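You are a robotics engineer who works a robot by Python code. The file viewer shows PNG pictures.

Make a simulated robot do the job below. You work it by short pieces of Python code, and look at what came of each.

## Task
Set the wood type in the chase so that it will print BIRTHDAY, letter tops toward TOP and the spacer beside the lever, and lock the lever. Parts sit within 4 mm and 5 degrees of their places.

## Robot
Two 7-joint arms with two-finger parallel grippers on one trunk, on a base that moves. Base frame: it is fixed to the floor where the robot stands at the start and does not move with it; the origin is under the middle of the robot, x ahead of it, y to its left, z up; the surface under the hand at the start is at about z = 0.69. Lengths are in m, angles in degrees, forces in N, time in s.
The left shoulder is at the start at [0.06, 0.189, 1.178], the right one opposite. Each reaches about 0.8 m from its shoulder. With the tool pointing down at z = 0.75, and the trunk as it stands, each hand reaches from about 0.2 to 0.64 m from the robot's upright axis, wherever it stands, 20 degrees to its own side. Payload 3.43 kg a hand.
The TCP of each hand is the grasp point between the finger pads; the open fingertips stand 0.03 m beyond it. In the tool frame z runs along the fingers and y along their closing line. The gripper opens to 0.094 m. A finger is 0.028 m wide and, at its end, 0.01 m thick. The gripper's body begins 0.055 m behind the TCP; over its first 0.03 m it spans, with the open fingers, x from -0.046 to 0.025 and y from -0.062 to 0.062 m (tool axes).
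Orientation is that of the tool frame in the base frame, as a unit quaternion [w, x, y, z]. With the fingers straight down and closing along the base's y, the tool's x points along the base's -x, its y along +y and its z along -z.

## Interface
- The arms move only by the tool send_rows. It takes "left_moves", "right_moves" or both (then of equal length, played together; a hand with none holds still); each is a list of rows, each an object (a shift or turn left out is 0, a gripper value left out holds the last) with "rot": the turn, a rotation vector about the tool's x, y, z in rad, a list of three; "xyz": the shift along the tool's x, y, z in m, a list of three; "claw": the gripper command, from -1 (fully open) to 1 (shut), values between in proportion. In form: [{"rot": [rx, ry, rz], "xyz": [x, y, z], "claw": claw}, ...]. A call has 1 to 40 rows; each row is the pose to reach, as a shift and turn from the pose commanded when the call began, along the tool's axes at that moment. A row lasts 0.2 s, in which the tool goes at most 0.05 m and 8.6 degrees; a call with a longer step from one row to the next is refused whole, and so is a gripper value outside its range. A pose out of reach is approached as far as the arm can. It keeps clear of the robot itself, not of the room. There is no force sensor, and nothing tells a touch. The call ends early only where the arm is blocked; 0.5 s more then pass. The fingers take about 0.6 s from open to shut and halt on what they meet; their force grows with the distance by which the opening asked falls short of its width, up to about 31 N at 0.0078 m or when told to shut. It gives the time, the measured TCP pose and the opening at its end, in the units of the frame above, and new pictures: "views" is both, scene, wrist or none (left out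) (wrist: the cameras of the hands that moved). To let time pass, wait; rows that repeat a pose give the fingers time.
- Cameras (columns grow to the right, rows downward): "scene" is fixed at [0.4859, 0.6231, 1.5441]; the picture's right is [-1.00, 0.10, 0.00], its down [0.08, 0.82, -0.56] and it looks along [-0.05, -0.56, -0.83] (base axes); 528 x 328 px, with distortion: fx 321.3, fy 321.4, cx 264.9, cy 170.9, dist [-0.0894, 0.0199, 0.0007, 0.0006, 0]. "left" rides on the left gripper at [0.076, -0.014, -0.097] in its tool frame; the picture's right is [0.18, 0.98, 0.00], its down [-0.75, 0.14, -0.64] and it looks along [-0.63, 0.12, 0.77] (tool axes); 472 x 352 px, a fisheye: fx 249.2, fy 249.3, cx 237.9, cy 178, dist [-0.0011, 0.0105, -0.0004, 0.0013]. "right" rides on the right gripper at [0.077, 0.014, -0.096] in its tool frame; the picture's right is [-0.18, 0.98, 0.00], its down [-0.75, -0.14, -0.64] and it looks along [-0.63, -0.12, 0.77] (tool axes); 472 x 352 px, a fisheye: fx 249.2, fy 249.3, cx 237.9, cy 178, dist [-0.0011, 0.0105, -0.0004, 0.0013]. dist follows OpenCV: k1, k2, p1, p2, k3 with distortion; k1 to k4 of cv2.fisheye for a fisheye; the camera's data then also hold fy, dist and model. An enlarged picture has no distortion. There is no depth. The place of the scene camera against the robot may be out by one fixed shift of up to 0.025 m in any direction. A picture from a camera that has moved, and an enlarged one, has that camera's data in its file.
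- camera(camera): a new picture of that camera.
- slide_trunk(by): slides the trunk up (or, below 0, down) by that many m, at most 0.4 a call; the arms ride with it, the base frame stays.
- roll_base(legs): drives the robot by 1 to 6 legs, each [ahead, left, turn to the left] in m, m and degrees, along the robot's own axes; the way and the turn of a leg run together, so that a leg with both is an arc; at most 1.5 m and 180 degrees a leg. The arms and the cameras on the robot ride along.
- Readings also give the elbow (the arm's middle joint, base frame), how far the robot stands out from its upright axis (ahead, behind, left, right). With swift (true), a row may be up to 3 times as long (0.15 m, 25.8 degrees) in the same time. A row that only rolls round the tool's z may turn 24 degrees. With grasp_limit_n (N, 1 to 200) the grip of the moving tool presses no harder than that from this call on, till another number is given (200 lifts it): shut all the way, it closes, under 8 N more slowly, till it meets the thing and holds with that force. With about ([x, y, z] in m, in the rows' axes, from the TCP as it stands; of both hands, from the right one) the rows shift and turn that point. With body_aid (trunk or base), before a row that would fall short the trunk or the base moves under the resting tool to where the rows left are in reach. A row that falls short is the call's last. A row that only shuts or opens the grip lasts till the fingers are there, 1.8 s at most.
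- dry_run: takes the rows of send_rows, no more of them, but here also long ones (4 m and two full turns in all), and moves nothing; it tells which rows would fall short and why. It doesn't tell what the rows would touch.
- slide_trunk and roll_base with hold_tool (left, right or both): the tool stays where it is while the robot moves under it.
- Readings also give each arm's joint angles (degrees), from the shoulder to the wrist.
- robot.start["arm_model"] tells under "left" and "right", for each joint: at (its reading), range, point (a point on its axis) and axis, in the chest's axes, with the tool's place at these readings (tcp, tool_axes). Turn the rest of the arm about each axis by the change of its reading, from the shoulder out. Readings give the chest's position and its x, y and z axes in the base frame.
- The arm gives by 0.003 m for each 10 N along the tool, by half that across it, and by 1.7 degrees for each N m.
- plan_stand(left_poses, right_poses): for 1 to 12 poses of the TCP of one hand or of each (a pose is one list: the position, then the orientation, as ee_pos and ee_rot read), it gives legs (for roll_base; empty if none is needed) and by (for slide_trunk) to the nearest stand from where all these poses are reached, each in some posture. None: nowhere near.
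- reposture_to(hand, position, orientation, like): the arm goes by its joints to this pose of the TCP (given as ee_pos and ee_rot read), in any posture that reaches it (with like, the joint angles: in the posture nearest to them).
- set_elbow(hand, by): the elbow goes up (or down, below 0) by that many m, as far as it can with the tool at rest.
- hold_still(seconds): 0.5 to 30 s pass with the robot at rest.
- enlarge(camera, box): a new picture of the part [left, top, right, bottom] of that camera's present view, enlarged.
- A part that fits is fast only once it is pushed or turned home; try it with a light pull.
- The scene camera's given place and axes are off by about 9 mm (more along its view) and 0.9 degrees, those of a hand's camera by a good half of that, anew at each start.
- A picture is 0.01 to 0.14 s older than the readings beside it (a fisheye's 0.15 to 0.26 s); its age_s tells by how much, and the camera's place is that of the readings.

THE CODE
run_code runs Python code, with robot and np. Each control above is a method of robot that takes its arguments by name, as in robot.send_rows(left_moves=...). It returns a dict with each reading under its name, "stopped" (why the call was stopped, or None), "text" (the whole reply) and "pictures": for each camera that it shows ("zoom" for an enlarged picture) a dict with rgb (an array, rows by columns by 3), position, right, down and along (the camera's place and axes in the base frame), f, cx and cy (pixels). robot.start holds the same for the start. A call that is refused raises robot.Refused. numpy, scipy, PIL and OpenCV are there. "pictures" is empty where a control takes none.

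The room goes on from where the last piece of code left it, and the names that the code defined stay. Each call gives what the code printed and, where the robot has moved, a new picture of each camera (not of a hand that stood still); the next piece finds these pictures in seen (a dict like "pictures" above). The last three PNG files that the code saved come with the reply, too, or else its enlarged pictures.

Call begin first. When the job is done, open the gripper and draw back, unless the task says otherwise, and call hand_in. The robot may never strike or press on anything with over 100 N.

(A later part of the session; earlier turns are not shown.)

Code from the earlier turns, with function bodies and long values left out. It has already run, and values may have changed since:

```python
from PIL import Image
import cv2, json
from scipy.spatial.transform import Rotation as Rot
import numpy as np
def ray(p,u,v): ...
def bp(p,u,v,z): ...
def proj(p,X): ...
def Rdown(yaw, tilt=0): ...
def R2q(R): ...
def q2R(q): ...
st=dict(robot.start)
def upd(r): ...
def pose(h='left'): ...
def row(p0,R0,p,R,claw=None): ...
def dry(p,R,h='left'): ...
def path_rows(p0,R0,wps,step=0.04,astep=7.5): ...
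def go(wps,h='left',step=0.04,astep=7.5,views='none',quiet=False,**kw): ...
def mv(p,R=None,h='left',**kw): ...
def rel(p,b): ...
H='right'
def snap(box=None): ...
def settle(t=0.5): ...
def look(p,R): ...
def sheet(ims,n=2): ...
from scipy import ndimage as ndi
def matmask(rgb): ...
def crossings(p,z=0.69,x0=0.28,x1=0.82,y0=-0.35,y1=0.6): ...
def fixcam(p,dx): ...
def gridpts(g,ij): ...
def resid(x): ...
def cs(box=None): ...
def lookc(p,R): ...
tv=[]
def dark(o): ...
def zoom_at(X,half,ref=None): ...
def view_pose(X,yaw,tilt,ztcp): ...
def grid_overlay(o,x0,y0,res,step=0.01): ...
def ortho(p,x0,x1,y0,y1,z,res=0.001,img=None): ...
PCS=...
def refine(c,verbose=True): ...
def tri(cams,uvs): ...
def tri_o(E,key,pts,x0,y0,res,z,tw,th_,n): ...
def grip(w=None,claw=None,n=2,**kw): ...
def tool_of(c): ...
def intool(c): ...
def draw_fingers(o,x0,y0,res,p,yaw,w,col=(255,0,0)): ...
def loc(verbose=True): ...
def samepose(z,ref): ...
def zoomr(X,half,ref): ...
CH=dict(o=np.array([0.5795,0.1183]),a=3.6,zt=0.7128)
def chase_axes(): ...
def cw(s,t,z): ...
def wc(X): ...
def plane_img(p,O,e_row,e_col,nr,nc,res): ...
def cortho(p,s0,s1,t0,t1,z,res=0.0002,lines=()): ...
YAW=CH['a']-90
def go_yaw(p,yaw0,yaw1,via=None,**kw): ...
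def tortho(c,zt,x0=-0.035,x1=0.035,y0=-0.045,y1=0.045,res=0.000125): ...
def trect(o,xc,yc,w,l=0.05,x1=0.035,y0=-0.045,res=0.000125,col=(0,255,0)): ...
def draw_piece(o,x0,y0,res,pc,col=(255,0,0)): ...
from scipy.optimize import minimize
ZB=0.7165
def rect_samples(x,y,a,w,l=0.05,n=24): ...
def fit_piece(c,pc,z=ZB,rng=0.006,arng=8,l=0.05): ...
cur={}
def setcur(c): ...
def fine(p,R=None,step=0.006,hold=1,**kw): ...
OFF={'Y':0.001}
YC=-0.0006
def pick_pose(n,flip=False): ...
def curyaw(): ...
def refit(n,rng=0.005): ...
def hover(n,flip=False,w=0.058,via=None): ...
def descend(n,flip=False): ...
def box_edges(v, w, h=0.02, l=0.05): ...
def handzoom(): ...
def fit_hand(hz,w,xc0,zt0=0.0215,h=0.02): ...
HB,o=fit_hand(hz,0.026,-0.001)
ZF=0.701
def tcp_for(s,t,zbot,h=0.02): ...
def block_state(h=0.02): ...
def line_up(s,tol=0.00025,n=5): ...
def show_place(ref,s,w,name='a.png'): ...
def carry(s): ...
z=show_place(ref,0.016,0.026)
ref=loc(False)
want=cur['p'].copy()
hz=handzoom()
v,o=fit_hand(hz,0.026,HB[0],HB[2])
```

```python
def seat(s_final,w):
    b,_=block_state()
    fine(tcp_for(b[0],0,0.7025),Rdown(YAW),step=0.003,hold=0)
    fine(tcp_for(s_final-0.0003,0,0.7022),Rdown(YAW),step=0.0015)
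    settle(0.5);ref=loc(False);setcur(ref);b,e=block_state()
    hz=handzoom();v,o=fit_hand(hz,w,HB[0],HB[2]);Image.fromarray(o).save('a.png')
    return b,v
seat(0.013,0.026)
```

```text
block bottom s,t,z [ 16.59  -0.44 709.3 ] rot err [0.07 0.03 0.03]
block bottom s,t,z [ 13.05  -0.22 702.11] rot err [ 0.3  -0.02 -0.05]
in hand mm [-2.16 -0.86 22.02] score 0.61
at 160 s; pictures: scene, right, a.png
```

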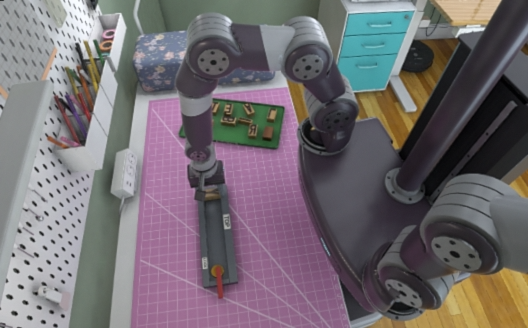

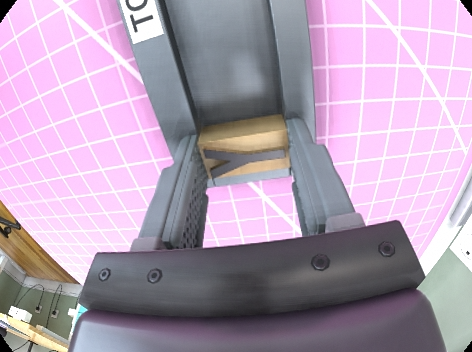

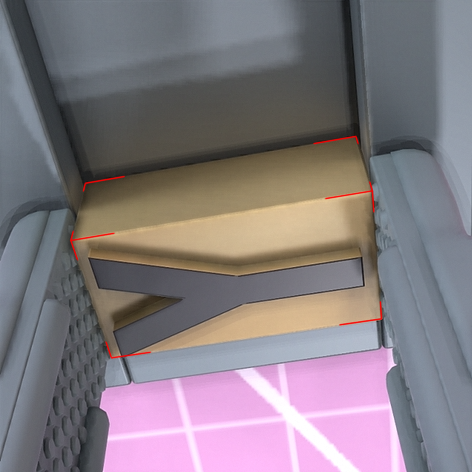

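```python
def release():
    print(grip(0.058,n=3))
    hz=handzoom();v,o=fit_hand(hz,W_,HB[0],HB[2]+0.001)
    fine(cur['p']+[0,0,0.012],step=0.004,hold=0);fine(cur['p']+[0,0,0.025],step=0.015)
    settle(0.5);ref=loc(False);setcur(ref)
    return ref
def check_row(ref,s,w,name='b.png'):
    z=zoomr(cw(s,0,0.721),62,ref)
    c=cw(s,0,0);new,sc,o,fr=fit_piece(z,(c[0],c[1],CH['a']+180,w),z=0.721,rng=0.003,arng=2)
    q=wc([new[0],new[1],0]);print('placed s,t',np.round(q[:2]*1000,2),'angle %.2f score %.2f'%(new[2]-CH['a']-180,sc),'far face s %.1f'%(q[0]*1000+w*500))
    Image.fromarray(cortho(z,s-0.04,s+0.04,-0.04,0.04,0.721,0.00016,(-0.02575,0.02575))).save(name)
    return q[0]+w/2
W_=0.026
ref=release()
END=check_row(ref,0.013,0.026)
```

```text
0.0586
in hand mm [ 0.02 -0.64 22.11] score 0.64
placed s,t [12.83 -0.24] angle 0.15 score 0.87 far face s 25.8
at 163 s; pictures: scene, right, b.png
```

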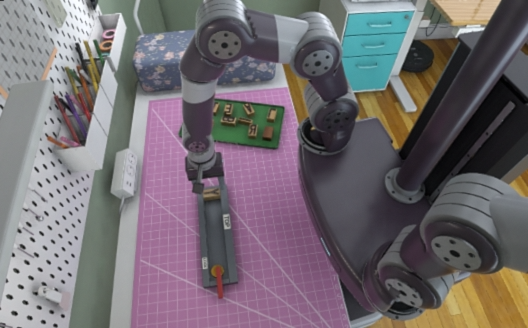

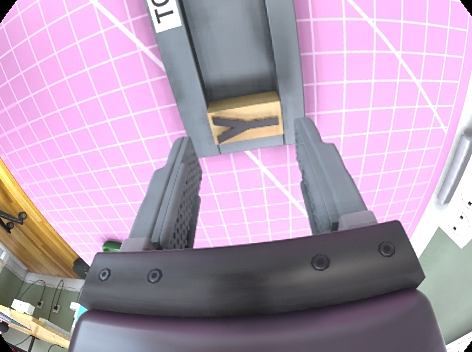

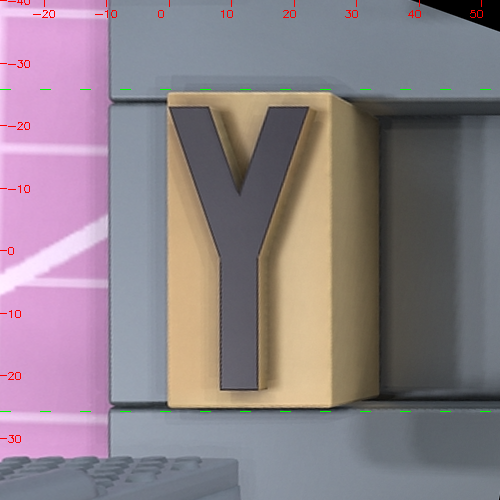

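```python
def leave_chase():
    p0=pose(H)[0];mv([p0[0],p0[1],0.79],None,H,quiet=True)
leave_chase()
sc=hover('A',via=[[0.6,0.0,0.80]])
```

```text
refine n 13 res 0.11 [ 0.4 -2.5 -3.1] [-0.04 -0.2  -0.19]
A shift mm [ 0.3 -1.2] deg 0.3 score 0.92 z vis 0.7541 read 0.7562
[72.9, 36.1, 33.3, 90.9, -0.5, 20.0, 101.0]
at 169 s; pictures: scene, right, a.png
```

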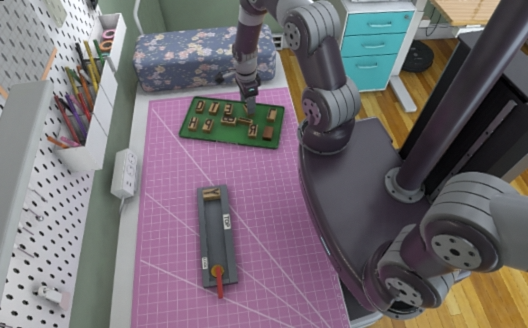

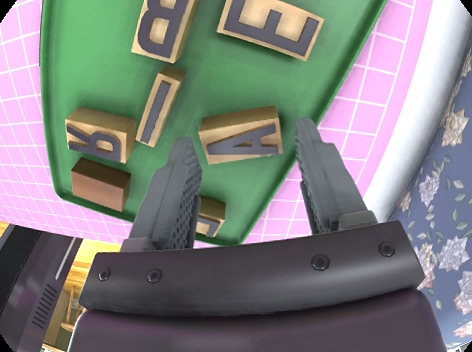

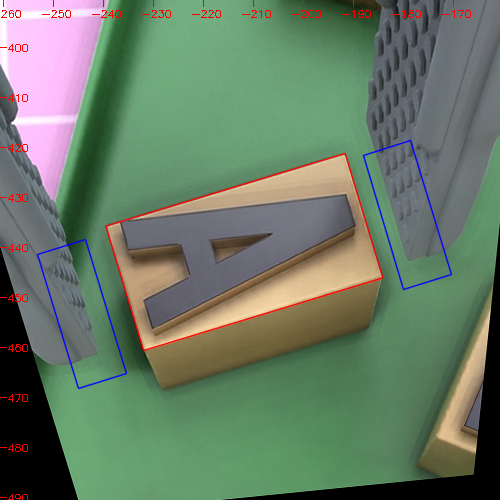

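```python
cnow=loc(False)
c2=fixcam(tv[2],refine(tv[2]));c3=fixcam(tv[4],refine(tv[4]))
def edge_y(c,x,z):
    ys=np.arange(-0.30,-0.22,0.0002);uv=proj(c,np.stack([np.full_like(ys,x),ys,np.full_like(ys,z)],1))
    im=c['rgb'].astype(float);d=ndi.map_coordinates(im[...,0]-im[...,1],[uv[:,1],uv[:,0]],order=1)
    k=np.argmin(np.gradient(ndi.gaussian_filter1d(d,3)));return ys[k]
for z in(0.696,0.70,0.704,0.708,0.712):
    print(z,[np.round([edge_y(c,x,z) for x in(0.49,0.5,0.51)],4) for c in(cnow,c2,c3)])
print(cnow['position'],c2['position'],c3['position'])
```

```text
refine n 48 res 0.09 [ 1.1 -2.5 -0.1] [ 0.17  0.01 -0.12]
refine n 38 res 0.14 [ 2.  -2.6 -0.5] [ 0.15 -0.15 -0.11]
0.696 [array([-0.2756, -0.2784, -0.281 ]), array([-0.2772, -0.2798, -0.2818]), array([-0.275 , -0.2776, -0.2802])]
0.7 [array([-0.2736, -0.2762, -0.279 ]), array([-0.2742, -0.2768, -0.2788]), array([-0.2732, -0.2758, -0.2786])]
0.704 [array([-0.2714, -0.2742, -0.2768]), array([-0.2712, -0.2738, -0.276 ]), array([-0.2716, -0.2742, -0.2768])]
0.708 [array([-0.2694, -0.272 , -0.2746]), array([-0.2684, -0.271 , -0.273 ]), array([-0.2698, -0.2724, -0.2752])]
0.712 [array([-0.2674, -0.27  , -0.2726]), array([-0.2654, -0.268 , -0.2702]), array([-0.268 , -0.2706, -0.2734])]
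[ 0.5231 -0.2037  0.8495] [ 0.4929 -0.0938  0.9465] [ 0.503  -0.1675  0.9555]
at 169 s; pictures: none, as the robot has not moved
```

```python
def take(n,flip=False):
    global HB,W_
    W_=PCS[n][3];off=OFF.get(n,max(0.0,0.0155-W_/2))
    descend(n,flip);settle(0.5)
    hz=handzoom();v,o=fit_hand(hz,W_,-off)
    # correct depth / centring once
    d=np.array([v[0]+off,v[1]-YC,v[2]-0.0215])
    if np.abs(d).max()>0.0035:
        Image.fromarray(o).save('b.png');raise Exception('piece not where expected')
    if abs(d[2])>0.0006 or abs(d[0])>0.001 or abs(d[1])>0.001:
        fine(cur['p']+cur['R']@d);settle(0.5)
    w=grip(claw=1,n=3,grasp_limit_n=12);settle(0.5);w=st[H+'_opening'];print('opening',w)
    assert 0.047<w<0.052
    fine(cur['p']+[0,0,0.012],step=0.004,hold=0);fine(cur['p']+[0,0,0.045],step=0.015);settle(0.5)
    hz=handzoom();HB,o=fit_hand(hz,W_,-off);Image.fromarray(o).save('b.png')
    assert 0.047<st[H+'_opening']<0.052
def bring(gap=0.003):
    s=END+W_/2+gap
    carry(s);ref=line_up(s)
    z=zoomr(cw(s+0.002,0,0.715),76,ref)
    Image.fromarray(z['rgb']).save('a.png')
    Image.fromarray(cortho(z,s-0.03,s+0.04,-0.04,0.04,CH['zt'],0.00016,(-0.02575,0.02575))).save('c.png')
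take('A');bring()
```

```text
in hand mm [-3.19  0.26 22.2 ] score 0.74
opening 0.0494
in hand mm [-3.36 -0.82 21.7 ] score 0.70
right at [0.5798 0.1644 0.7816] err mm [ 2.4  1.3 -3.4] deg 0.3 open 0.0494
[2.9, 25.2, 40.4, 104.8, -0.9, 9.7, 94.6] 0.0494
block bottom s,t,z [ 41.43   0.53 722.55] rot err [-0.18  0.22 -0.33]
block bottom s,t,z [ 41.48   0.22 714.7 ] rot err [ 0.08 -0.13  0.07]
at 183 s; pictures: scene, right, b.png, a.png, c.png
```

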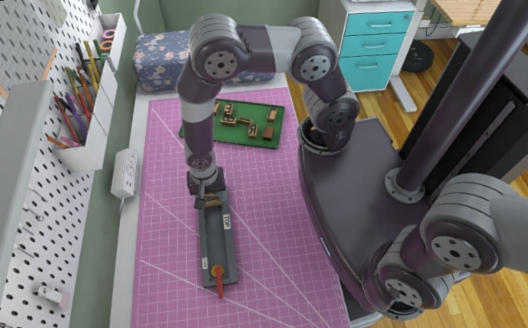

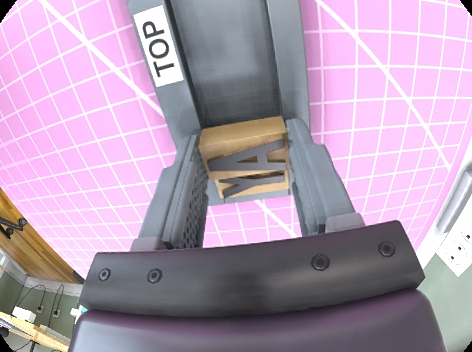

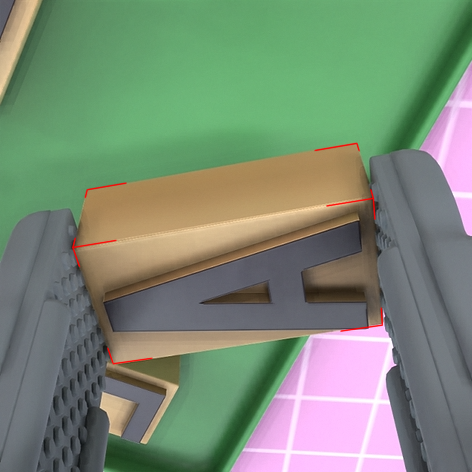

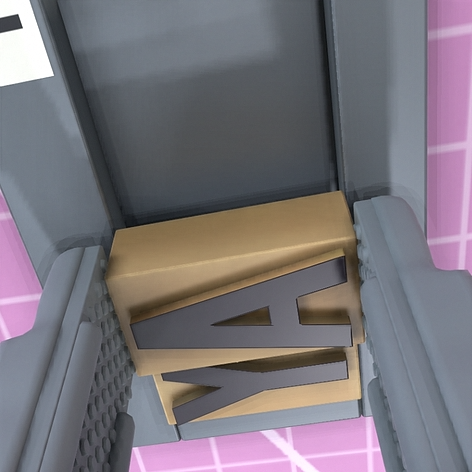

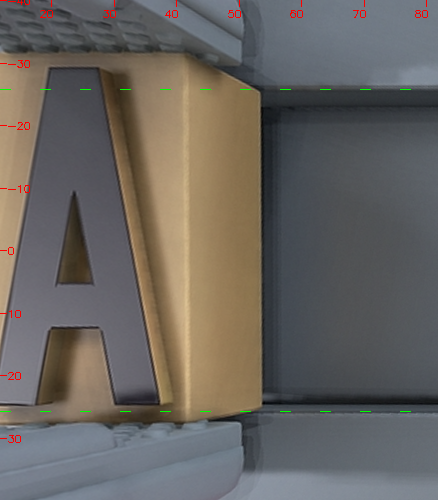

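```python
def insert(s_final=None):
    global END
    b,_=block_state()
    fine(tcp_for(b[0],0,0.7093),Rdown(YAW),step=0.002)
    settle(0.5);ref=loc(False);setcur(ref);b,e=block_state()
    hz=handzoom();v,o=fit_hand(hz,W_,HB[0],HB[2]);Image.fromarray(o).save('a.png')
    if b[2]>0.7108 or abs(v[2]-HB[2])>0.001 or np.abs(e).max()>0.9: raise Exception('not entered?')
    s=END+W_/2 if s_final is None else s_final
    b,v=seat(s,W_)
    if b[2]>0.7034 or abs(v[2]-HB[2])>0.0012: raise Exception('not seated?')
    ref=release()
    END=check_row(ref,s,W_)
def bring(gap=0.003):
    s=END+W_/2+gap
    p=tcp_for(s+0.002,0,0.731);p0=pose(H)[0]
    go_yaw([p[0],p[1],0.79],curyaw(),YAW,via=[[p0[0],p0[1],0.80],[0.6,0.0,0.805]],quiet=True)
    mv(p,Rdown(YAW),H,quiet=True)
    print(st['right_joint angles'],st[H+'_opening'])
    settle(0.6);ref=loc(False);setcur(ref);block_state()
    fine(tcp_for(s,0,0.727),Rdown(YAW));fine(tcp_for(s,0,CH['zt']+0.002),Rdown(YAW),step=0.004)
    ref=line_up(s)
    z=zoomr(cw(s+0.002,0,0.715),76,ref)
    Image.fromarray(z['rgb']).save('a.png')
    Image.fromarray(cortho(z,s-0.03,s+0.04,-0.04,0.04,CH['zt'],0.00016,(-0.02575,0.02575))).save('c.png')
insert()
leave_chase()
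sc=hover('D',via=[[0.6,0.0,0.80]])
```

```text
block bottom s,t,z [ 41.48   0.22 714.7 ] rot err [ 0.08 -0.13  0.07]
block bottom s,t,z [ 41.02  -0.41 709.89] rot err [ 0.08 -0.2   0.08]
in hand mm [-3.31 -0.85 21.75] score 0.63
block bottom s,t,z [ 41.02  -0.41 709.89] rot err [ 0.08 -0.2   0.08]
block bottom s,t,z [ 39.28  -0.42 701.71] rot err [0.12 0.13 0.03]
in hand mm [-3.48 -0.88 22.08] score 0.48
0.0581
in hand mm [-3.13 -0.66 22.26] score 0.65
placed s,t [39.18 -0.35] angle -0.14 score 0.90 far face s 52.2
right at [ 0.62   -0.2477  0.7534] err mm [ 1.4 -1.1 -2.6] deg 0.2 open 0.0581
refine n 6 res 0.11 [ 0.4 -3.1 -2.1] [ 0.02  0.02 -0.  ]
D shift mm [ 2.  -1.1] deg -0.3 score 0.86 z vis 0.7534 read 0.7539
[57.0, 59.1, 18.0, 60.1, -0.1, 42.6, 146.6]
at 196 s; pictures: scene, right, b.png, a.png
```

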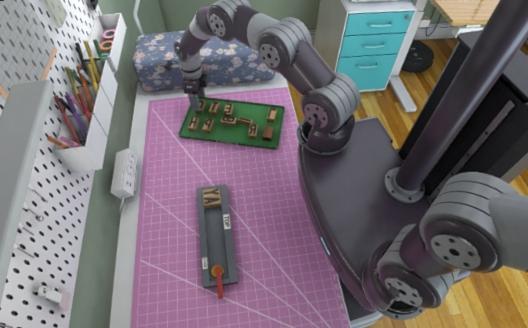

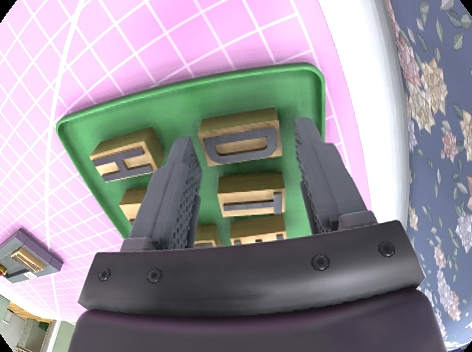

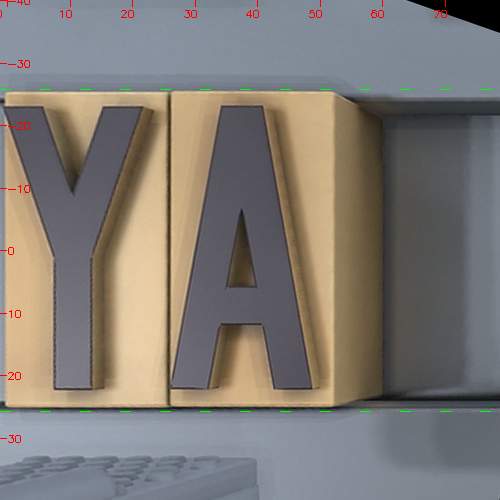

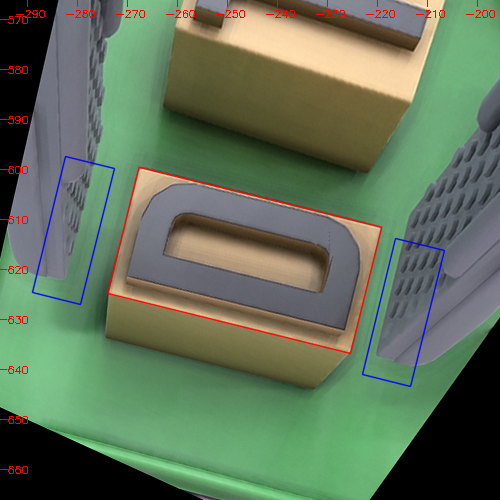

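```python
take('D');bring()
```

```text
in hand mm [-3.08 -0.78 22.67] score 0.64
opening 0.0492
in hand mm [-3.2  -0.78 22.15] score 0.65
[-2.0, 23.9, 40.6, 103.9, -1.0, 11.7, 99.3] 0.0492
block bottom s,t,z [ 68.23   2.94 729.17] rot err [-0.21  0.26 -0.04]
block bottom s,t,z [ 67.97   0.36 713.8 ] rot err [ 0.19 -0.26 -0.03]
block bottom s,t,z [ 67.95  -0.78 714.01] rot err [-0.3  0.3 -0. ]
block bottom s,t,z [ 67.8    0.31 715.27] rot err [ 0.13  0.26 -0.02]
block bottom s,t,z [ 68.64   0.64 715.3 ] rot err [ 0.07 -0.26 -0.04]
block bottom s,t,z [ 68.39  -0.51 715.06] rot err [ 0.09 -0.25 -0.01]
at 217 s; pictures: scene, right, b.png, a.png, c.png
```

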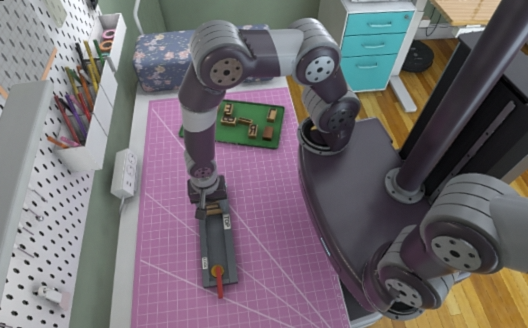

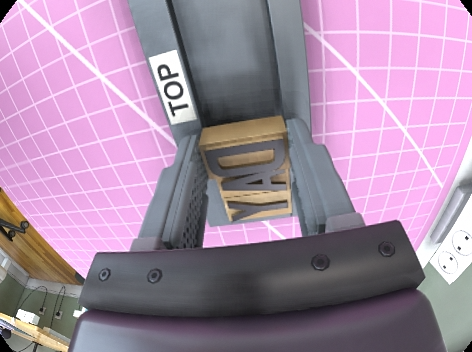

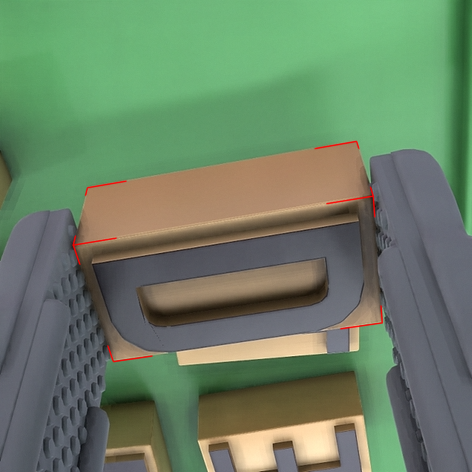

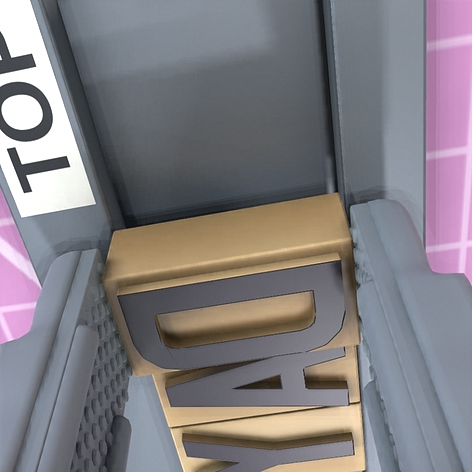

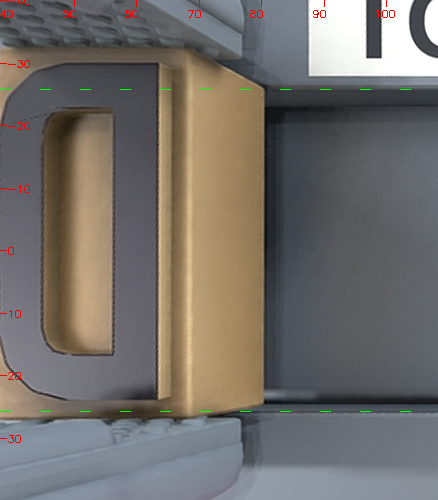

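```python
def tcp_keep(s,t,zbot,h=0.02):
    return cw(s,t,zbot)-cur['R']@[HB[0],HB[1],HB[2]+h]
def line_up(s,tol=0.0003,n=6):
    for i in range(n):
        settle(0.6);ref=loc(False);setcur(ref);b,e=block_state()
        if abs(b[1])<tol and abs(b[0]-s)<0.0009 and abs(e[2])<0.35 and -0.0009<b[2]-CH['zt']-0.002<0.0012: break
        if i<n-1:
            if np.abs(e).max()>0.35: fine(tcp_for(s,b[1]*0.4,CH['zt']+0.0023),Rdown(YAW))
            else: fine(tcp_keep((s+b[0])/2,b[1]*0.5,CH['zt']+0.0023))
    return ref
def seat(s_final,w):
    b,_=block_state()
    fine(tcp_keep(b[0],b[1]*0.5,0.7025),step=0.003,hold=0)
    fine(tcp_keep(s_final-0.0005,b[1]*0.5,0.7022),step=0.0015)
    settle(0.5);ref=loc(False);setcur(ref);b,e=block_state()
    hz=handzoom();v,o=fit_hand(hz,w,HB[0],HB[2]);Image.fromarray(o).save('a.png')
    return b,v
def insert(s_final=None):
    global END
    b,_=block_state()
    fine(tcp_keep(b[0],b[1]*0.5,0.7093),step=0.002)
    settle(0.5);ref=loc(False);setcur(ref);b,e=block_state()
    hz=handzoom();v,o=fit_hand(hz,W_,HB[0],HB[2]);Image.fromarray(o).save('a.png')
    if b[2]>0.7108 or abs(v[2]-HB[2])>0.001 or np.abs(e).max()>0.9: raise Exception('not entered?')
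    s=END+W_/2 if s_final is None else s_final
    b,v=seat(s,W_)
    if b[2]>0.7034 or abs(v[2]-HB[2])>0.0012: raise Exception('not seated?')
    ref=release()
    END=check_row(ref,s,W_)
insert()
leave_chase()
sc=hover('H',via=[[0.6,0.0,0.80]])
```

```text
block bottom s,t,z [ 68.39  -0.51 715.06] rot err [ 0.09 -0.25 -0.01]
block bottom s,t,z [ 68.6   -0.3  709.27] rot err [ 0.1  -0.26 -0.02]
in hand mm [-3.21 -0.81 22.47] score 0.66
block bottom s,t,z [ 68.6   -0.3  709.27] rot err [ 0.1  -0.26 -0.02]
block bottom s,t,z [ 65.38  -0.42 702.03] rot err [ 0.15 -0.27 -0.06]
in hand mm [-3.23 -0.83 22.44] score 0.51
0.0592
in hand mm [-2.88 -0.47 22.44] score 0.60
placed s,t [62.09 -0.43] angle 0.16 score 0.59 far face s 75.1
refine n 35 res 0.11 [-0.2  0.7 -3.4] [-0.08 -0.06  0.11]
H shift mm [-4.8  0.4] deg 0.1 score 0.45 z vis 0.7550 read 0.7562
[48.3, 49.0, 24.8, 72.3, 0.4, 34.1, -26.6]
at 230 s; pictures: scene, right, b.png, a.png
```

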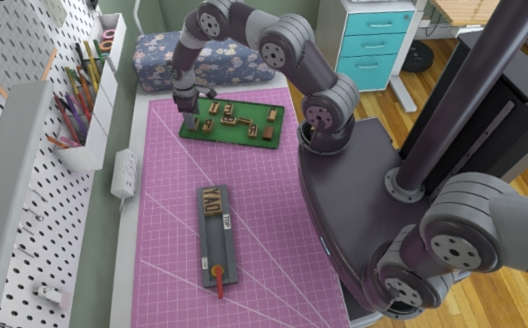

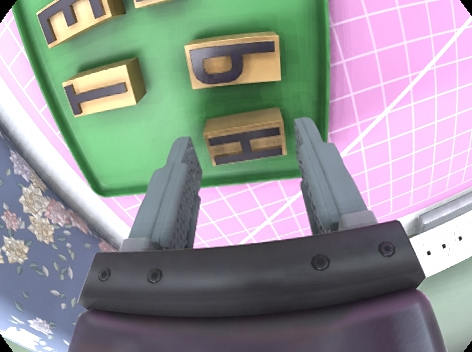

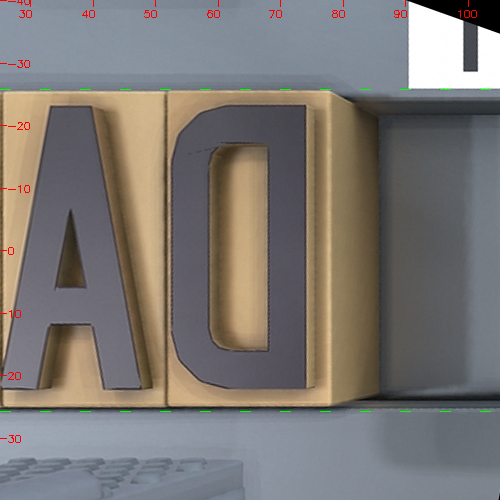

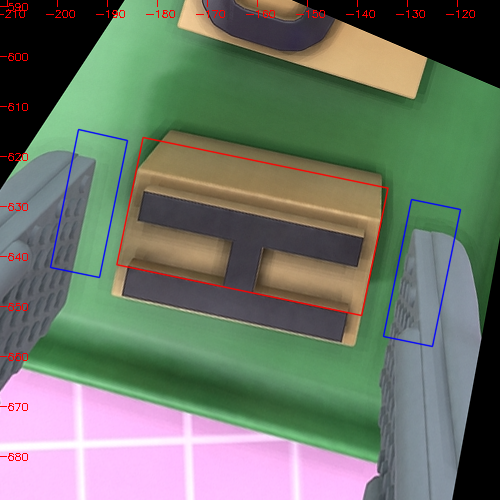

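```python
END=0.078
from scipy.spatial import ConvexHull
def fit_piece(c,pc,z=ZB,rng=0.006,arng=8,l=0.05,h=0.02):
    x,y,a,w=pc;res=0.0002;x0,y0=x-0.05,y-0.05
    o=ortho(c,x0,x0+0.1,y0,y0+0.1,z,res);f32=o.astype(np.float32)
    r=(f32[...,0]-f32[...,1])/(f32[...,0]+f32[...,1]+20)
    r=np.clip(r,-0.18,0.03)
    cp=c['position'];k=(cp[2]-z)/(cp[2]-z+h)
    def hull(v):
        u=np.array([np.cos(np.radians(v[2])),np.sin(np.radians(v[2]))]);vv=np.array([-u[1],u[0]])
        T=np.array([v[:2]+u*l/2*i+vv*w/2*j for i in(1,-1) for j in(1,-1)])
        Q=np.vstack([T,cp[:2]+(T-cp[:2])*k]);return Q[ConvexHull(Q).vertices]
    def score(v,img,d):
        Q=hull(np.array(v));P=[];N=[]
        for a_,b_ in zip(Q,np.roll(Q,-1,0)):
            L=np.linalg.norm(b_-a_);n=max(1,int(L/0.002));t=(b_-a_)/L
            P.append(a_+(b_-a_)*((np.arange(n)+.5)/n)[:,None]);N.append(np.tile([t[1],-t[0]],(n,1)))
        P=np.vstack(P);N=np.vstack(N)
        f=lambda Q:ndi.map_coordinates(img,[(Q[:,0]-x0)/res,(Q[:,1]-y0)/res],order=1,mode='nearest')
        return np.tanh((f(P-N*d)-f(P+N*d))/0.12).mean()
    g=ndi.gaussian_filter(r,2.5);best=max((score((x+dx,y+dy,a+da),g,0.0008),x+dx,y+dy,a+da) for dx in np.arange(-rng,rng+1e-6,0.001) for dy in np.arange(-rng,rng+1e-6,0.001) for da in np.arange(-arng,arng+.1,2))
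    g=ndi.gaussian_filter(r,1.2);b=np.array(best[1:])
    s=minimize(lambda v:-score(b+v*[0.001,0.001,1],g,0.0005),np.zeros(3),method='Nelder-Mead',options=dict(initial_simplex=np.vstack([np.zeros(3),np.eye(3)*0.5]),xatol=0.01))
    v=b+s.x*[0.001,0.001,1];new=(v[0],v[1],v[2],w)
    o=o.copy();draw_piece(o,x0,y0,res,new)
    return new,-s.fun,o,(x0,y0,res)
def check_row(ref,s,w,name='b.png'):
    z=zoomr(cw(s,0,0.721),62,ref)
    ss=np.arange(s+w/2-0.006,s+w/2+0.008,0.0001);im=z['rgb'].astype(float);d=im[...,0]-im[...,2];out=[]
    for t in(-0.018,-0.009,0,0.009,0.018):
        uv=proj(z,[cw(a,t,ZF) for a in ss]);v=ndi.map_coordinates(d,[uv[:,1],uv[:,0]],order=1)
        out.append(ss[np.argmin(np.gradient(ndi.gaussian_filter1d(v,2)))])
    print('far face s',np.round(np.array(out)*1000,1),'expected %.1f'%((s+w/2)*1000))
    Image.fromarray(cortho(z,s-0.04,s+0.04,-0.04,0.04,0.721,0.00016,(-0.02575,0.02575))).save(name)
    return float(np.median(out))
def rehover(n,flip=False,w=0.058,rng=0.005):
    new,sc,o,fr=refit(n,rng)
    if sc>0.6: PCS[n]=new
    p,yaw=pick_pose(n,flip);draw_fingers(o,*fr,p,yaw,w,(0,0,255))
    Image.fromarray(grid_overlay(o,*fr)).save('a.png')
    return sc
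def hover(n,flip=False,w=0.058,via=None):
    p,yaw=pick_pose(n,flip)
    if abs(st[H+'_opening']-w)>0.0015: grip(w)
    go_yaw([p[0],p[1],0.785],curyaw(),yaw,via=via,quiet=True)
    mv([p[0],p[1],0.757],Rdown(yaw),H,quiet=True)
    print(st['right_joint angles'])
    return rehover(n,flip,w)
rehover('H')
```

```text
refine n 30 res 0.10 [-0.2  0.6 -3.4] [-0.09 -0.03  0.12]
H shift mm [ 1.5 -0.9] deg -0.1 score 0.91 z vis 0.7549 read 0.7562
at 230 s; pictures: scene, a.png
```

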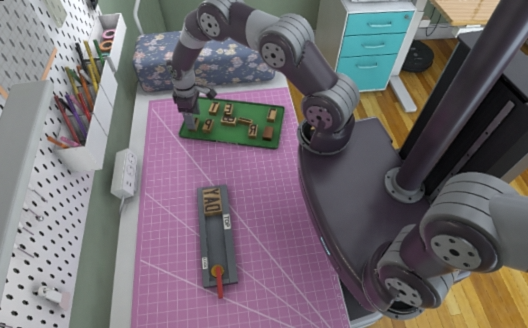

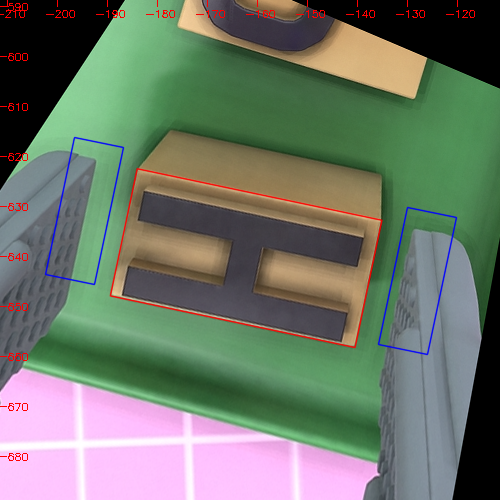

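```python
take('H');bring()
```

```text
in hand mm [-2.45 -1.52 22.26] score 0.61
opening 0.0496
in hand mm [-2.3  -0.78 21.62] score 0.68
right at [0.577  0.2157 0.7898] err mm [ 3.  -0.4 -0.2] deg 0.4 open 0.0496
[-6.6, 24.1, 40.6, 103.4, -0.4, 12.0, 103.2] 0.0496
block bottom s,t,z [ 95.23   0.58 729.79] rot err [-0.03  0.17  0.26]
block bottom s,t,z [ 94.47   0.26 714.62] rot err [ 0.18 -0.13 -0.07]
at 245 s; pictures: scene, right, b.png, a.png, c.png
```

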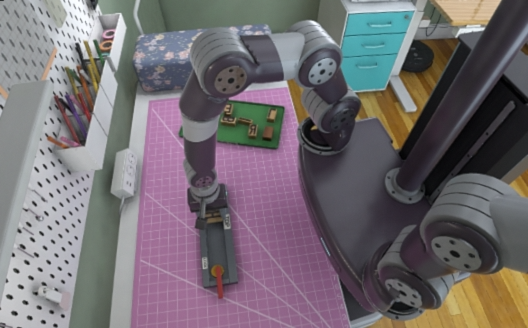

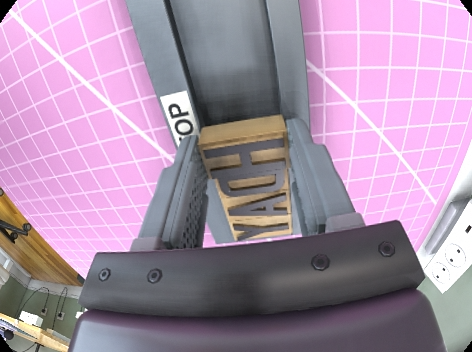

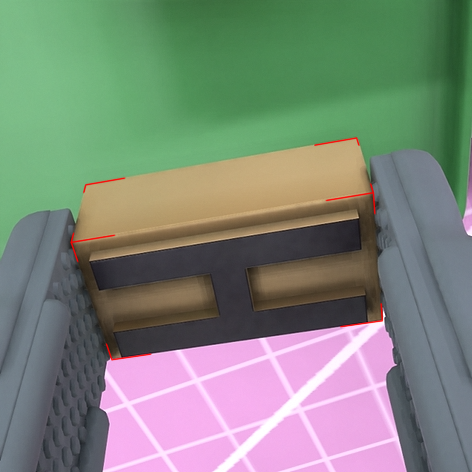

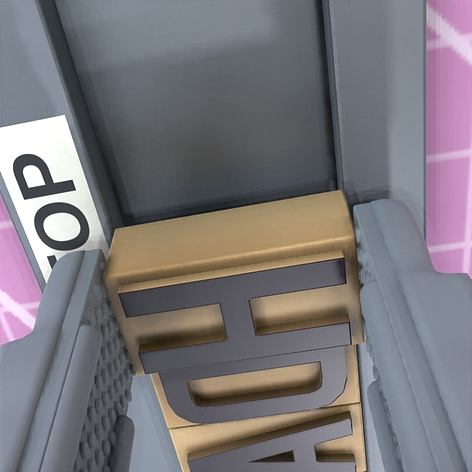

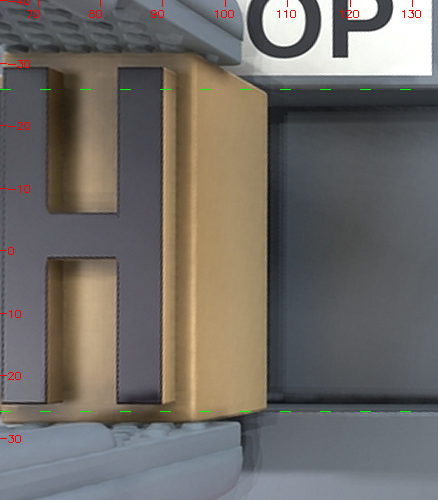

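```python
insert()
leave_chase()
sc=hover('T',via=[[0.6,0.0,0.80]])
```

```text
block bottom s,t,z [ 94.47   0.26 714.62] rot err [ 0.18 -0.13 -0.07]
block bottom s,t,z [ 94.11   0.28 709.25] rot err [ 0.19 -0.14 -0.05]
in hand mm [-2.24 -0.79 21.68] score 0.65
block bottom s,t,z [ 94.11   0.28 709.25] rot err [ 0.19 -0.14 -0.05]
block bottom s,t,z [ 91.13  -0.23 702.69] rot err [ 0.31 -0.21 -0.02]
in hand mm [-2.37 -0.85 21.84] score 0.57
0.0584
in hand mm [-0.97 -0.89 22.42] score 0.61
far face s [104.5 104.5 104.6 104.6 104.7] expected 104.0
right at [ 0.5602 -0.234   0.7874] err mm [-2.2 -3.8  2.4] deg 0.5 open 0.0584
[60.4, 48.3, 25.5, 72.9, -0.7, 32.9, -31.9]
refine n 13 res 0.11 [ 0.2 -0.4 -1.5] [-0.02 -0.19 -0.01]
T shift mm [ 1.8 -0.5] deg -0.4 score 0.92 z vis 0.7549 read 0.7567
at 259 s; pictures: scene, right, b.png, a.png
```

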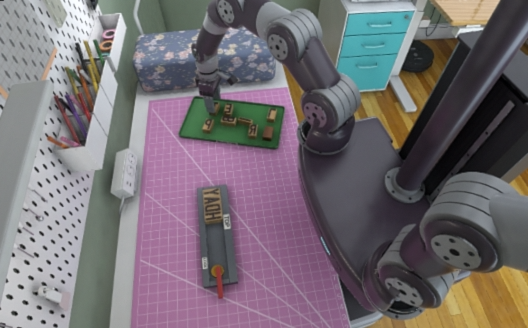

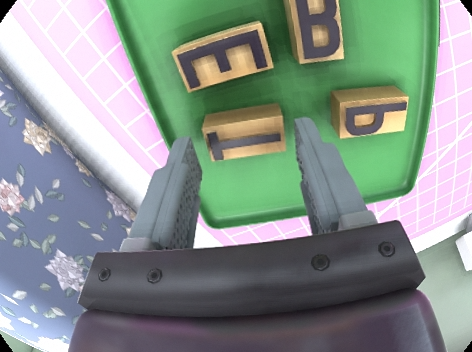

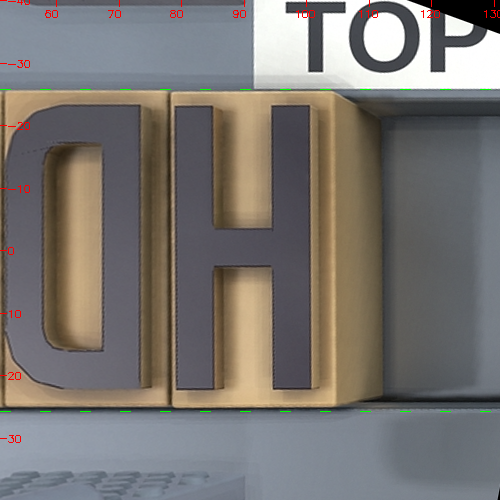

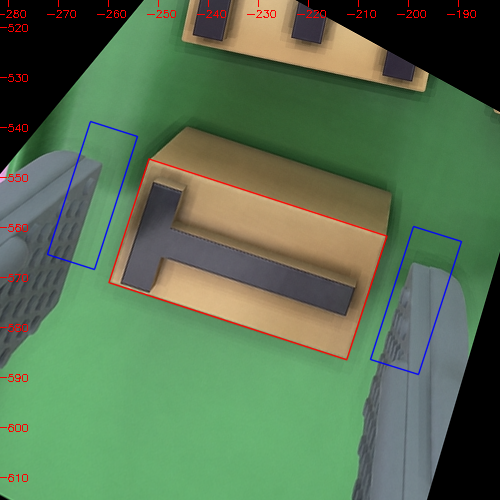

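```python
take('T');bring()
```

```text
in hand mm [-3.97 -0.52 21.82] score 0.44
opening 0.0492
in hand mm [-1.23 -0.8  22.17] score 0.68
[-11.3, 24.4, 40.6, 101.5, -0.4, 13.6, 108.3] 0.0492
block bottom s,t,z [123.26   0.91 730.26] rot err [-0.09  0.27 -0.21]
block bottom s,t,z [120.16   1.31 713.65] rot err [ 0.22 -0.2  -0.2 ]
block bottom s,t,z [120.89   0.37 715.22] rot err [ 0.23 -0.17 -0.19]
block bottom s,t,z [120.89   0.39 715.21] rot err [ 0.24 -0.17 -0.2 ]
block bottom s,t,z [120.89   0.38 715.23] rot err [ 0.24 -0.18 -0.19]
block bottom s,t,z [120.89   0.39 715.22] rot err [ 0.23 -0.17 -0.19]
block bottom s,t,z [120.89   0.39 715.23] rot err [ 0.24 -0.17 -0.19]
at 280 s; pictures: scene, right, b.png, a.png, c.png
```

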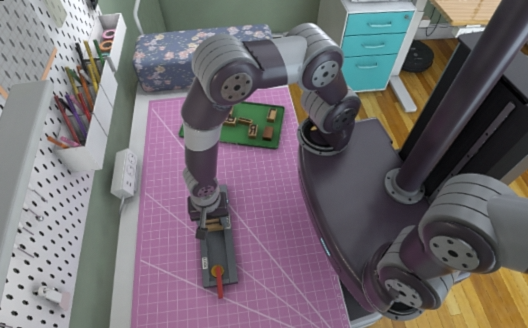

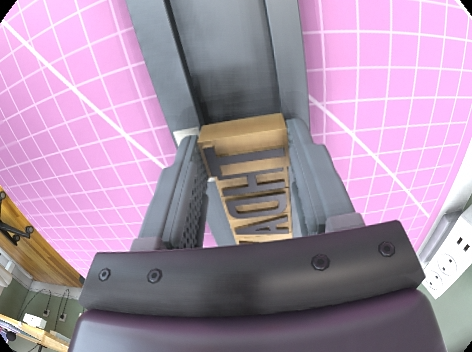

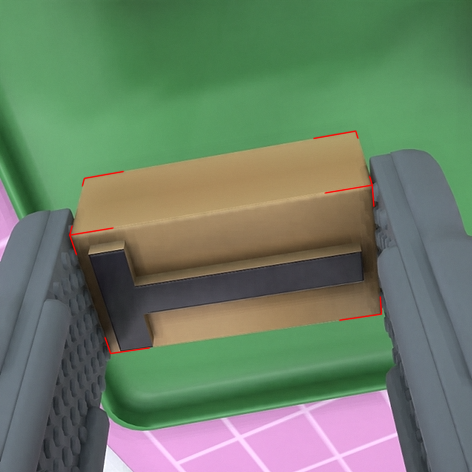

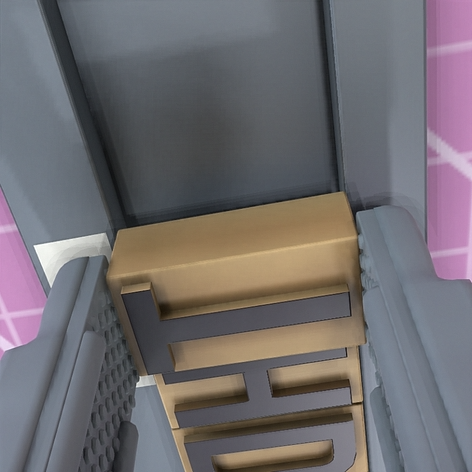

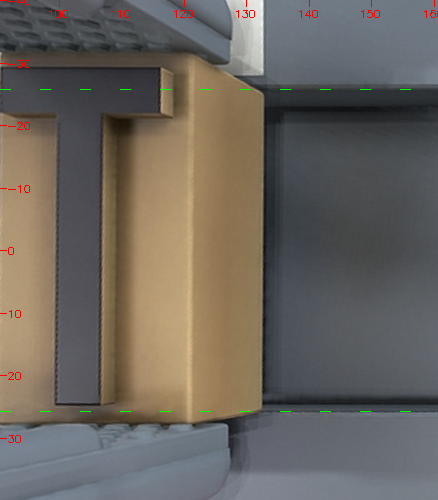

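```python
def line_up(s,tol=0.0004,n=4):
    for i in range(n):
        settle(0.6);ref=loc(False);setcur(ref);b,e=block_state()
        if abs(b[1])<tol and abs(b[0]-s)<0.0009 and abs(e[2])<0.35 and -0.0011<b[2]-CH['zt']-0.002<0.0012: break
        if i<n-1:
            if np.abs(e).max()>0.35: fine(tcp_for(s,b[1]*0.3,CH['zt']+0.0023),Rdown(YAW))
            else: fine(tcp_keep((s+b[0])/2,b[1]*0.3,CH['zt']+0.0023))
    return ref
def insert(s_final=None):
    global END
    b,_=block_state()
    fine(tcp_keep(b[0],b[1]*0.3,0.7093),step=0.002)
    settle(0.5);ref=loc(False);setcur(ref);b,e=block_state()
    hz=handzoom();v,o=fit_hand(hz,W_,HB[0],HB[2]);Image.fromarray(o).save('a.png')
    if b[2]>0.7108 or abs(v[2]-HB[2])>0.001 or np.abs(e).max()>0.9: raise Exception('not entered?')
    s=END+W_/2-0.0005 if s_final is None else s_final
    b,v=seat(s,W_)
    if b[2]>0.7034 or abs(v[2]-HB[2])>0.0012: raise Exception('not seated?')
    ref=release()
    END=check_row(ref,s,W_)
insert()
leave_chase()
go_yaw([0.47,-0.19,0.80],curyaw(),-90,via=[[0.6,0.0,0.80]],quiet=True);settle(0.6)
ref=loc()
ims=[]
for n in 'RIB':
    new,sc,o,fr=fit_piece(zoomr([*PCS[n][:2],ZB],70,ref),PCS[n],rng=0.004,arng=4)
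    print(n,np.round((np.array(new[:2])-PCS[n][:2])*1000,1),new[2]-PCS[n][2],sc)
    if sc>0.6: PCS[n]=new
    if n=='I': draw_fingers(o,*fr,np.array([*new[:2],0]),new[2],0.026,(0,0,255))
    ims.append(grid_overlay(o,*fr))
Image.fromarray(sheet(ims,3)).save('a.png')
```

```text
block bottom s,t,z [120.89   0.39 715.23] rot err [ 0.24 -0.17 -0.19]
block bottom s,t,z [120.44  -0.43 708.8 ] rot err [ 0.23 -0.18 -0.19]
in hand mm [-1.38 -0.82 22.29] score 0.72
block bottom s,t,z [120.44  -0.43 708.8 ] rot err [ 0.23 -0.18 -0.19]
block bottom s,t,z [118.03  -0.41 702.58] rot err [ 0.27 -0.21 -0.18]
in hand mm [-1.49 -0.86 22.45] score 0.59
0.0584
in hand mm [-0.84 -0.56 22.88] score 0.63
far face s [130.7 130.7 130.6 130.6 130.6] expected 130.1
right at [ 0.4716 -0.1932  0.7991] err mm [ 1.6 -3.2 -0.9] deg 0.5 open 0.0584
refine n 18 res 0.09 [ 0.9 -2.1 -0.9] [ 0.29 -0.18 -0.09]
R [ 0.2 -2.2] -0.1916652043477427 0.9026992321014404
I [ 0.3 -2.3] -0.16162399472104383 0.8959504961967468
B [ 0.5 -2.5] -0.18324552536874705 0.8222048878669739
at 292 s; pictures: scene, right, b.png, a.png
```

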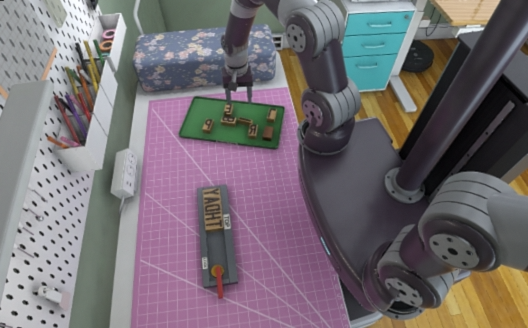

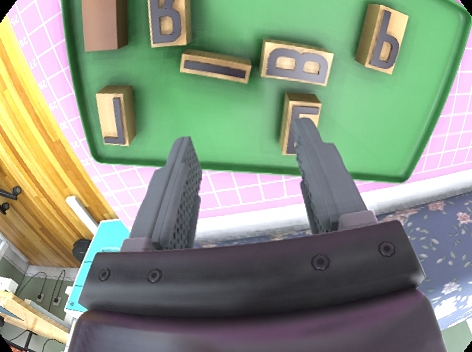

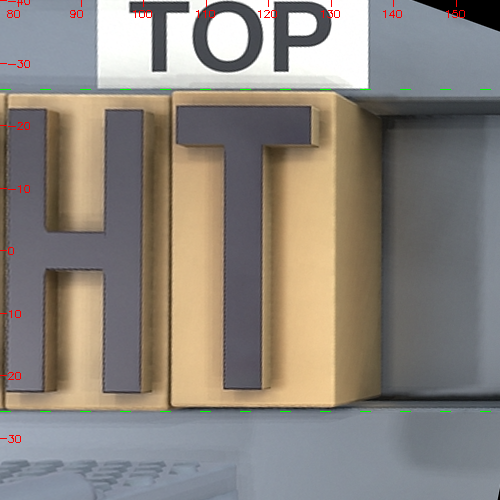

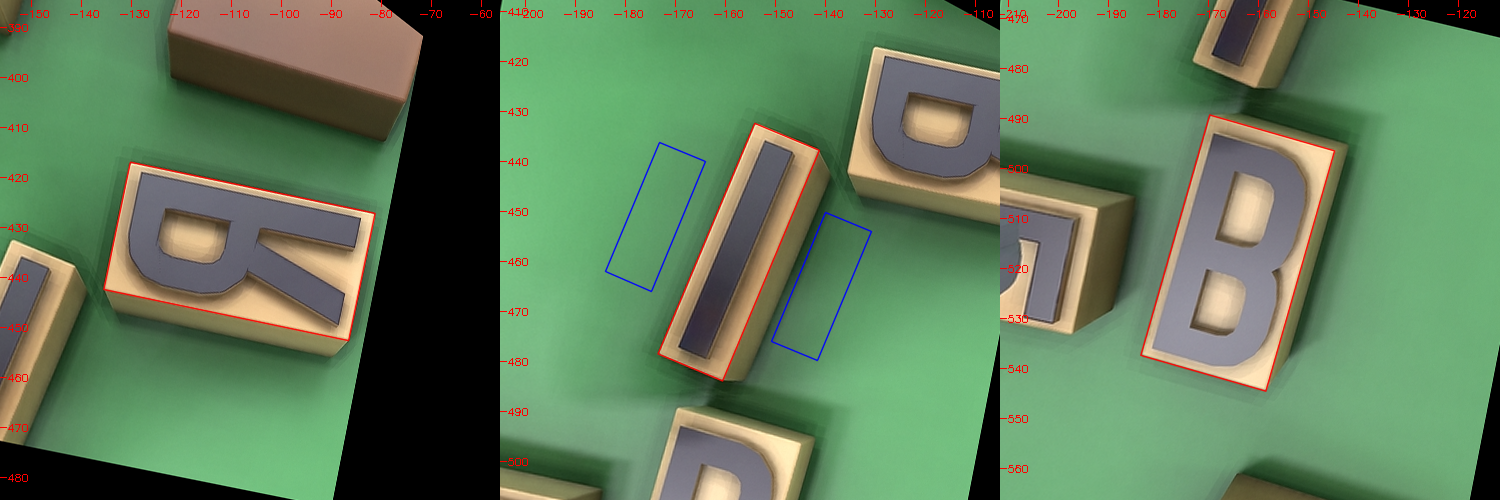

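```python
x,y,a,w=PCS['I']
grip(0.026)
go_yaw([x,y,0.785],curyaw(),a,quiet=True);mv([x,y,0.758],Rdown(a),H,quiet=True)
new,sc,o,fr=refit('I',0.004)
draw_fingers(o,*fr,np.array([*new[:2],0]),new[2],0.026,(0,0,255))
Image.fromarray(grid_overlay(o,*fr)).save('a.png')
```

```text
right at [ 0.4613 -0.155   0.7874] err mm [3.1 2.2 2.4] deg 0.3 open 0.0263
refine n 33 res 0.11 [ 0.4  0.3 -3.3] [-0.02 -0.09  0.04]
I shift mm [-0.5  0.8] deg -0.2 score 0.87 z vis 0.7547 read 0.7577
at 298 s; pictures: scene, right, a.png
```

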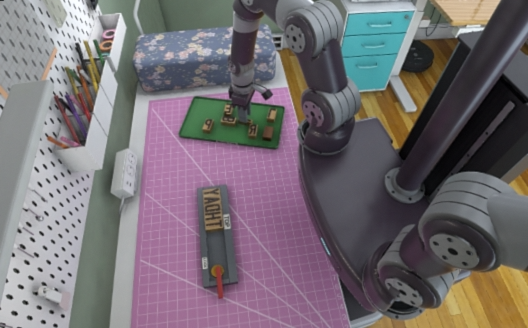

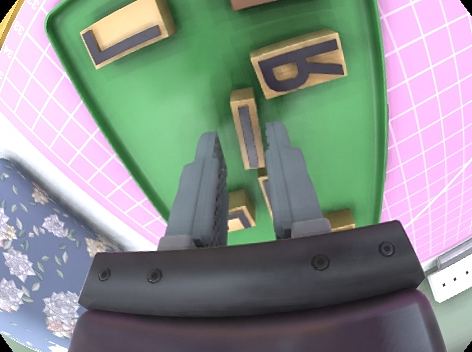

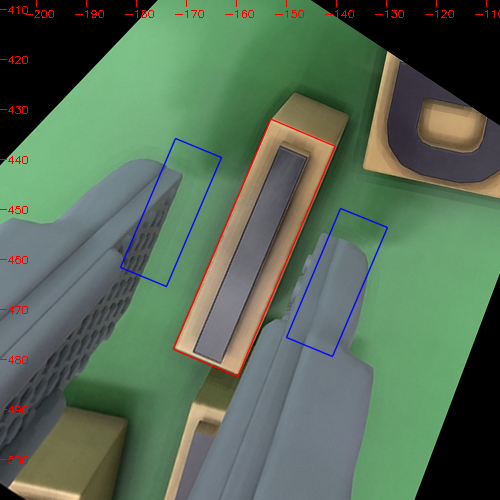

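```python
PCS['I']=new;x,y,a,w=new;R=Rdown(a)
p=np.array([x,y,0])-R[:,1]*YC+R[:,0]*(-0.002)
fine([p[0],p[1],0.752],R);fine([p[0],p[1],0.737],R);settle(0.5)
g0=loc();print(g0['tool'][0],pose(H)[0])
grip(claw=1,n=3,grasp_limit_n=10);settle(0.5);print(st[H+'_opening'])
assert 0.011<st[H+'_opening']<0.016
fine(cur['p']+[0,0,0.012],step=0.004,hold=0);fine(cur['p']+[0,0,0.04],step=0.015)
fine([0.595,-0.24,0.777],step=0.025);fine([0.595,-0.24,0.746],step=0.01);settle(0.6)
g1=loc();print(g1['tool'][0],pose(H)[0],st[H+'_opening'])
Image.fromarray(np.hstack([g0['rgb'],g1['rgb']])).save('a.png')
```

```text
refine n 19 res 0.09 [-0.3  0.4 -2.4] [-0.08 -0.06  0.06]
[ 0.459  -0.157   0.7375] [ 0.4589 -0.1562  0.7391]
0.0131
refine n 15 res 0.14 [ 1.7 -0.2 -2.9] [-0.07 -0.06  0.08]
[ 0.5959 -0.2391  0.7458] [ 0.5951 -0.2377  0.7469] 0.0131
at 309 s; pictures: scene, right, a.png
```

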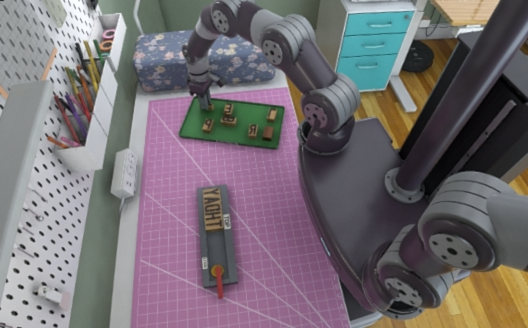

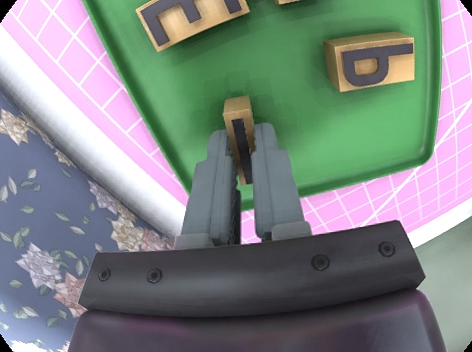

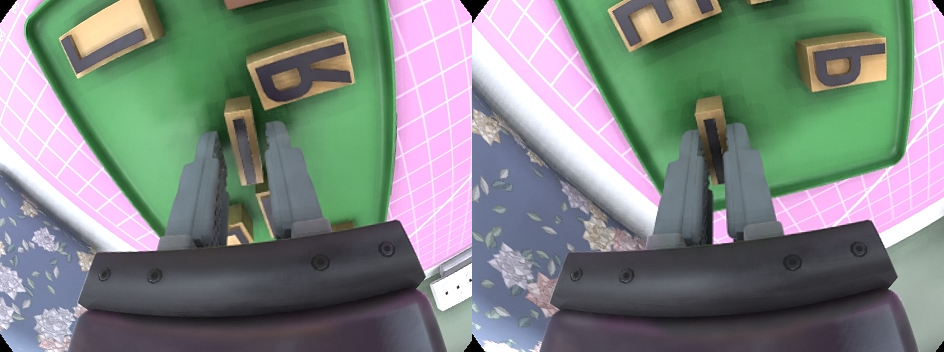

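```python
fine(cur['p']+[0,0,-0.0087],step=0.002);settle(0.4)
grip(0.026,n=3)
fine(cur['p']+[0,0,0.012],step=0.004,hold=0);fine(cur['p']+[0,0,0.012],step=0.01)
PCS['I']=(0.594,-0.2388,PCS['I'][2],0.014)
new,sc,o,fr=refit('I',0.004);PCS['I']=new
Image.fromarray(grid_overlay(o,*fr)).save('b.png')
fine(cur['p']+[0,0,0.025],step=0.02)
sc=hover('R')
```

```text
Traceback (most recent call last):
  File "code52", line 2, in <module>
    fine(cur['p']+[0,0,-0.0087],step=0.002);settle(0.4)
                                            ~~~~~~^^^^^
  File "code13", line 9, in settle
    return upd(robot.hold_still(seconds=t))
               ~~~~~~~~~~~~~~~~^^^^^^^^^^^
Refused: 0.4 is not a number from 0.5 to 30
at 310 s; pictures: scene, right
```

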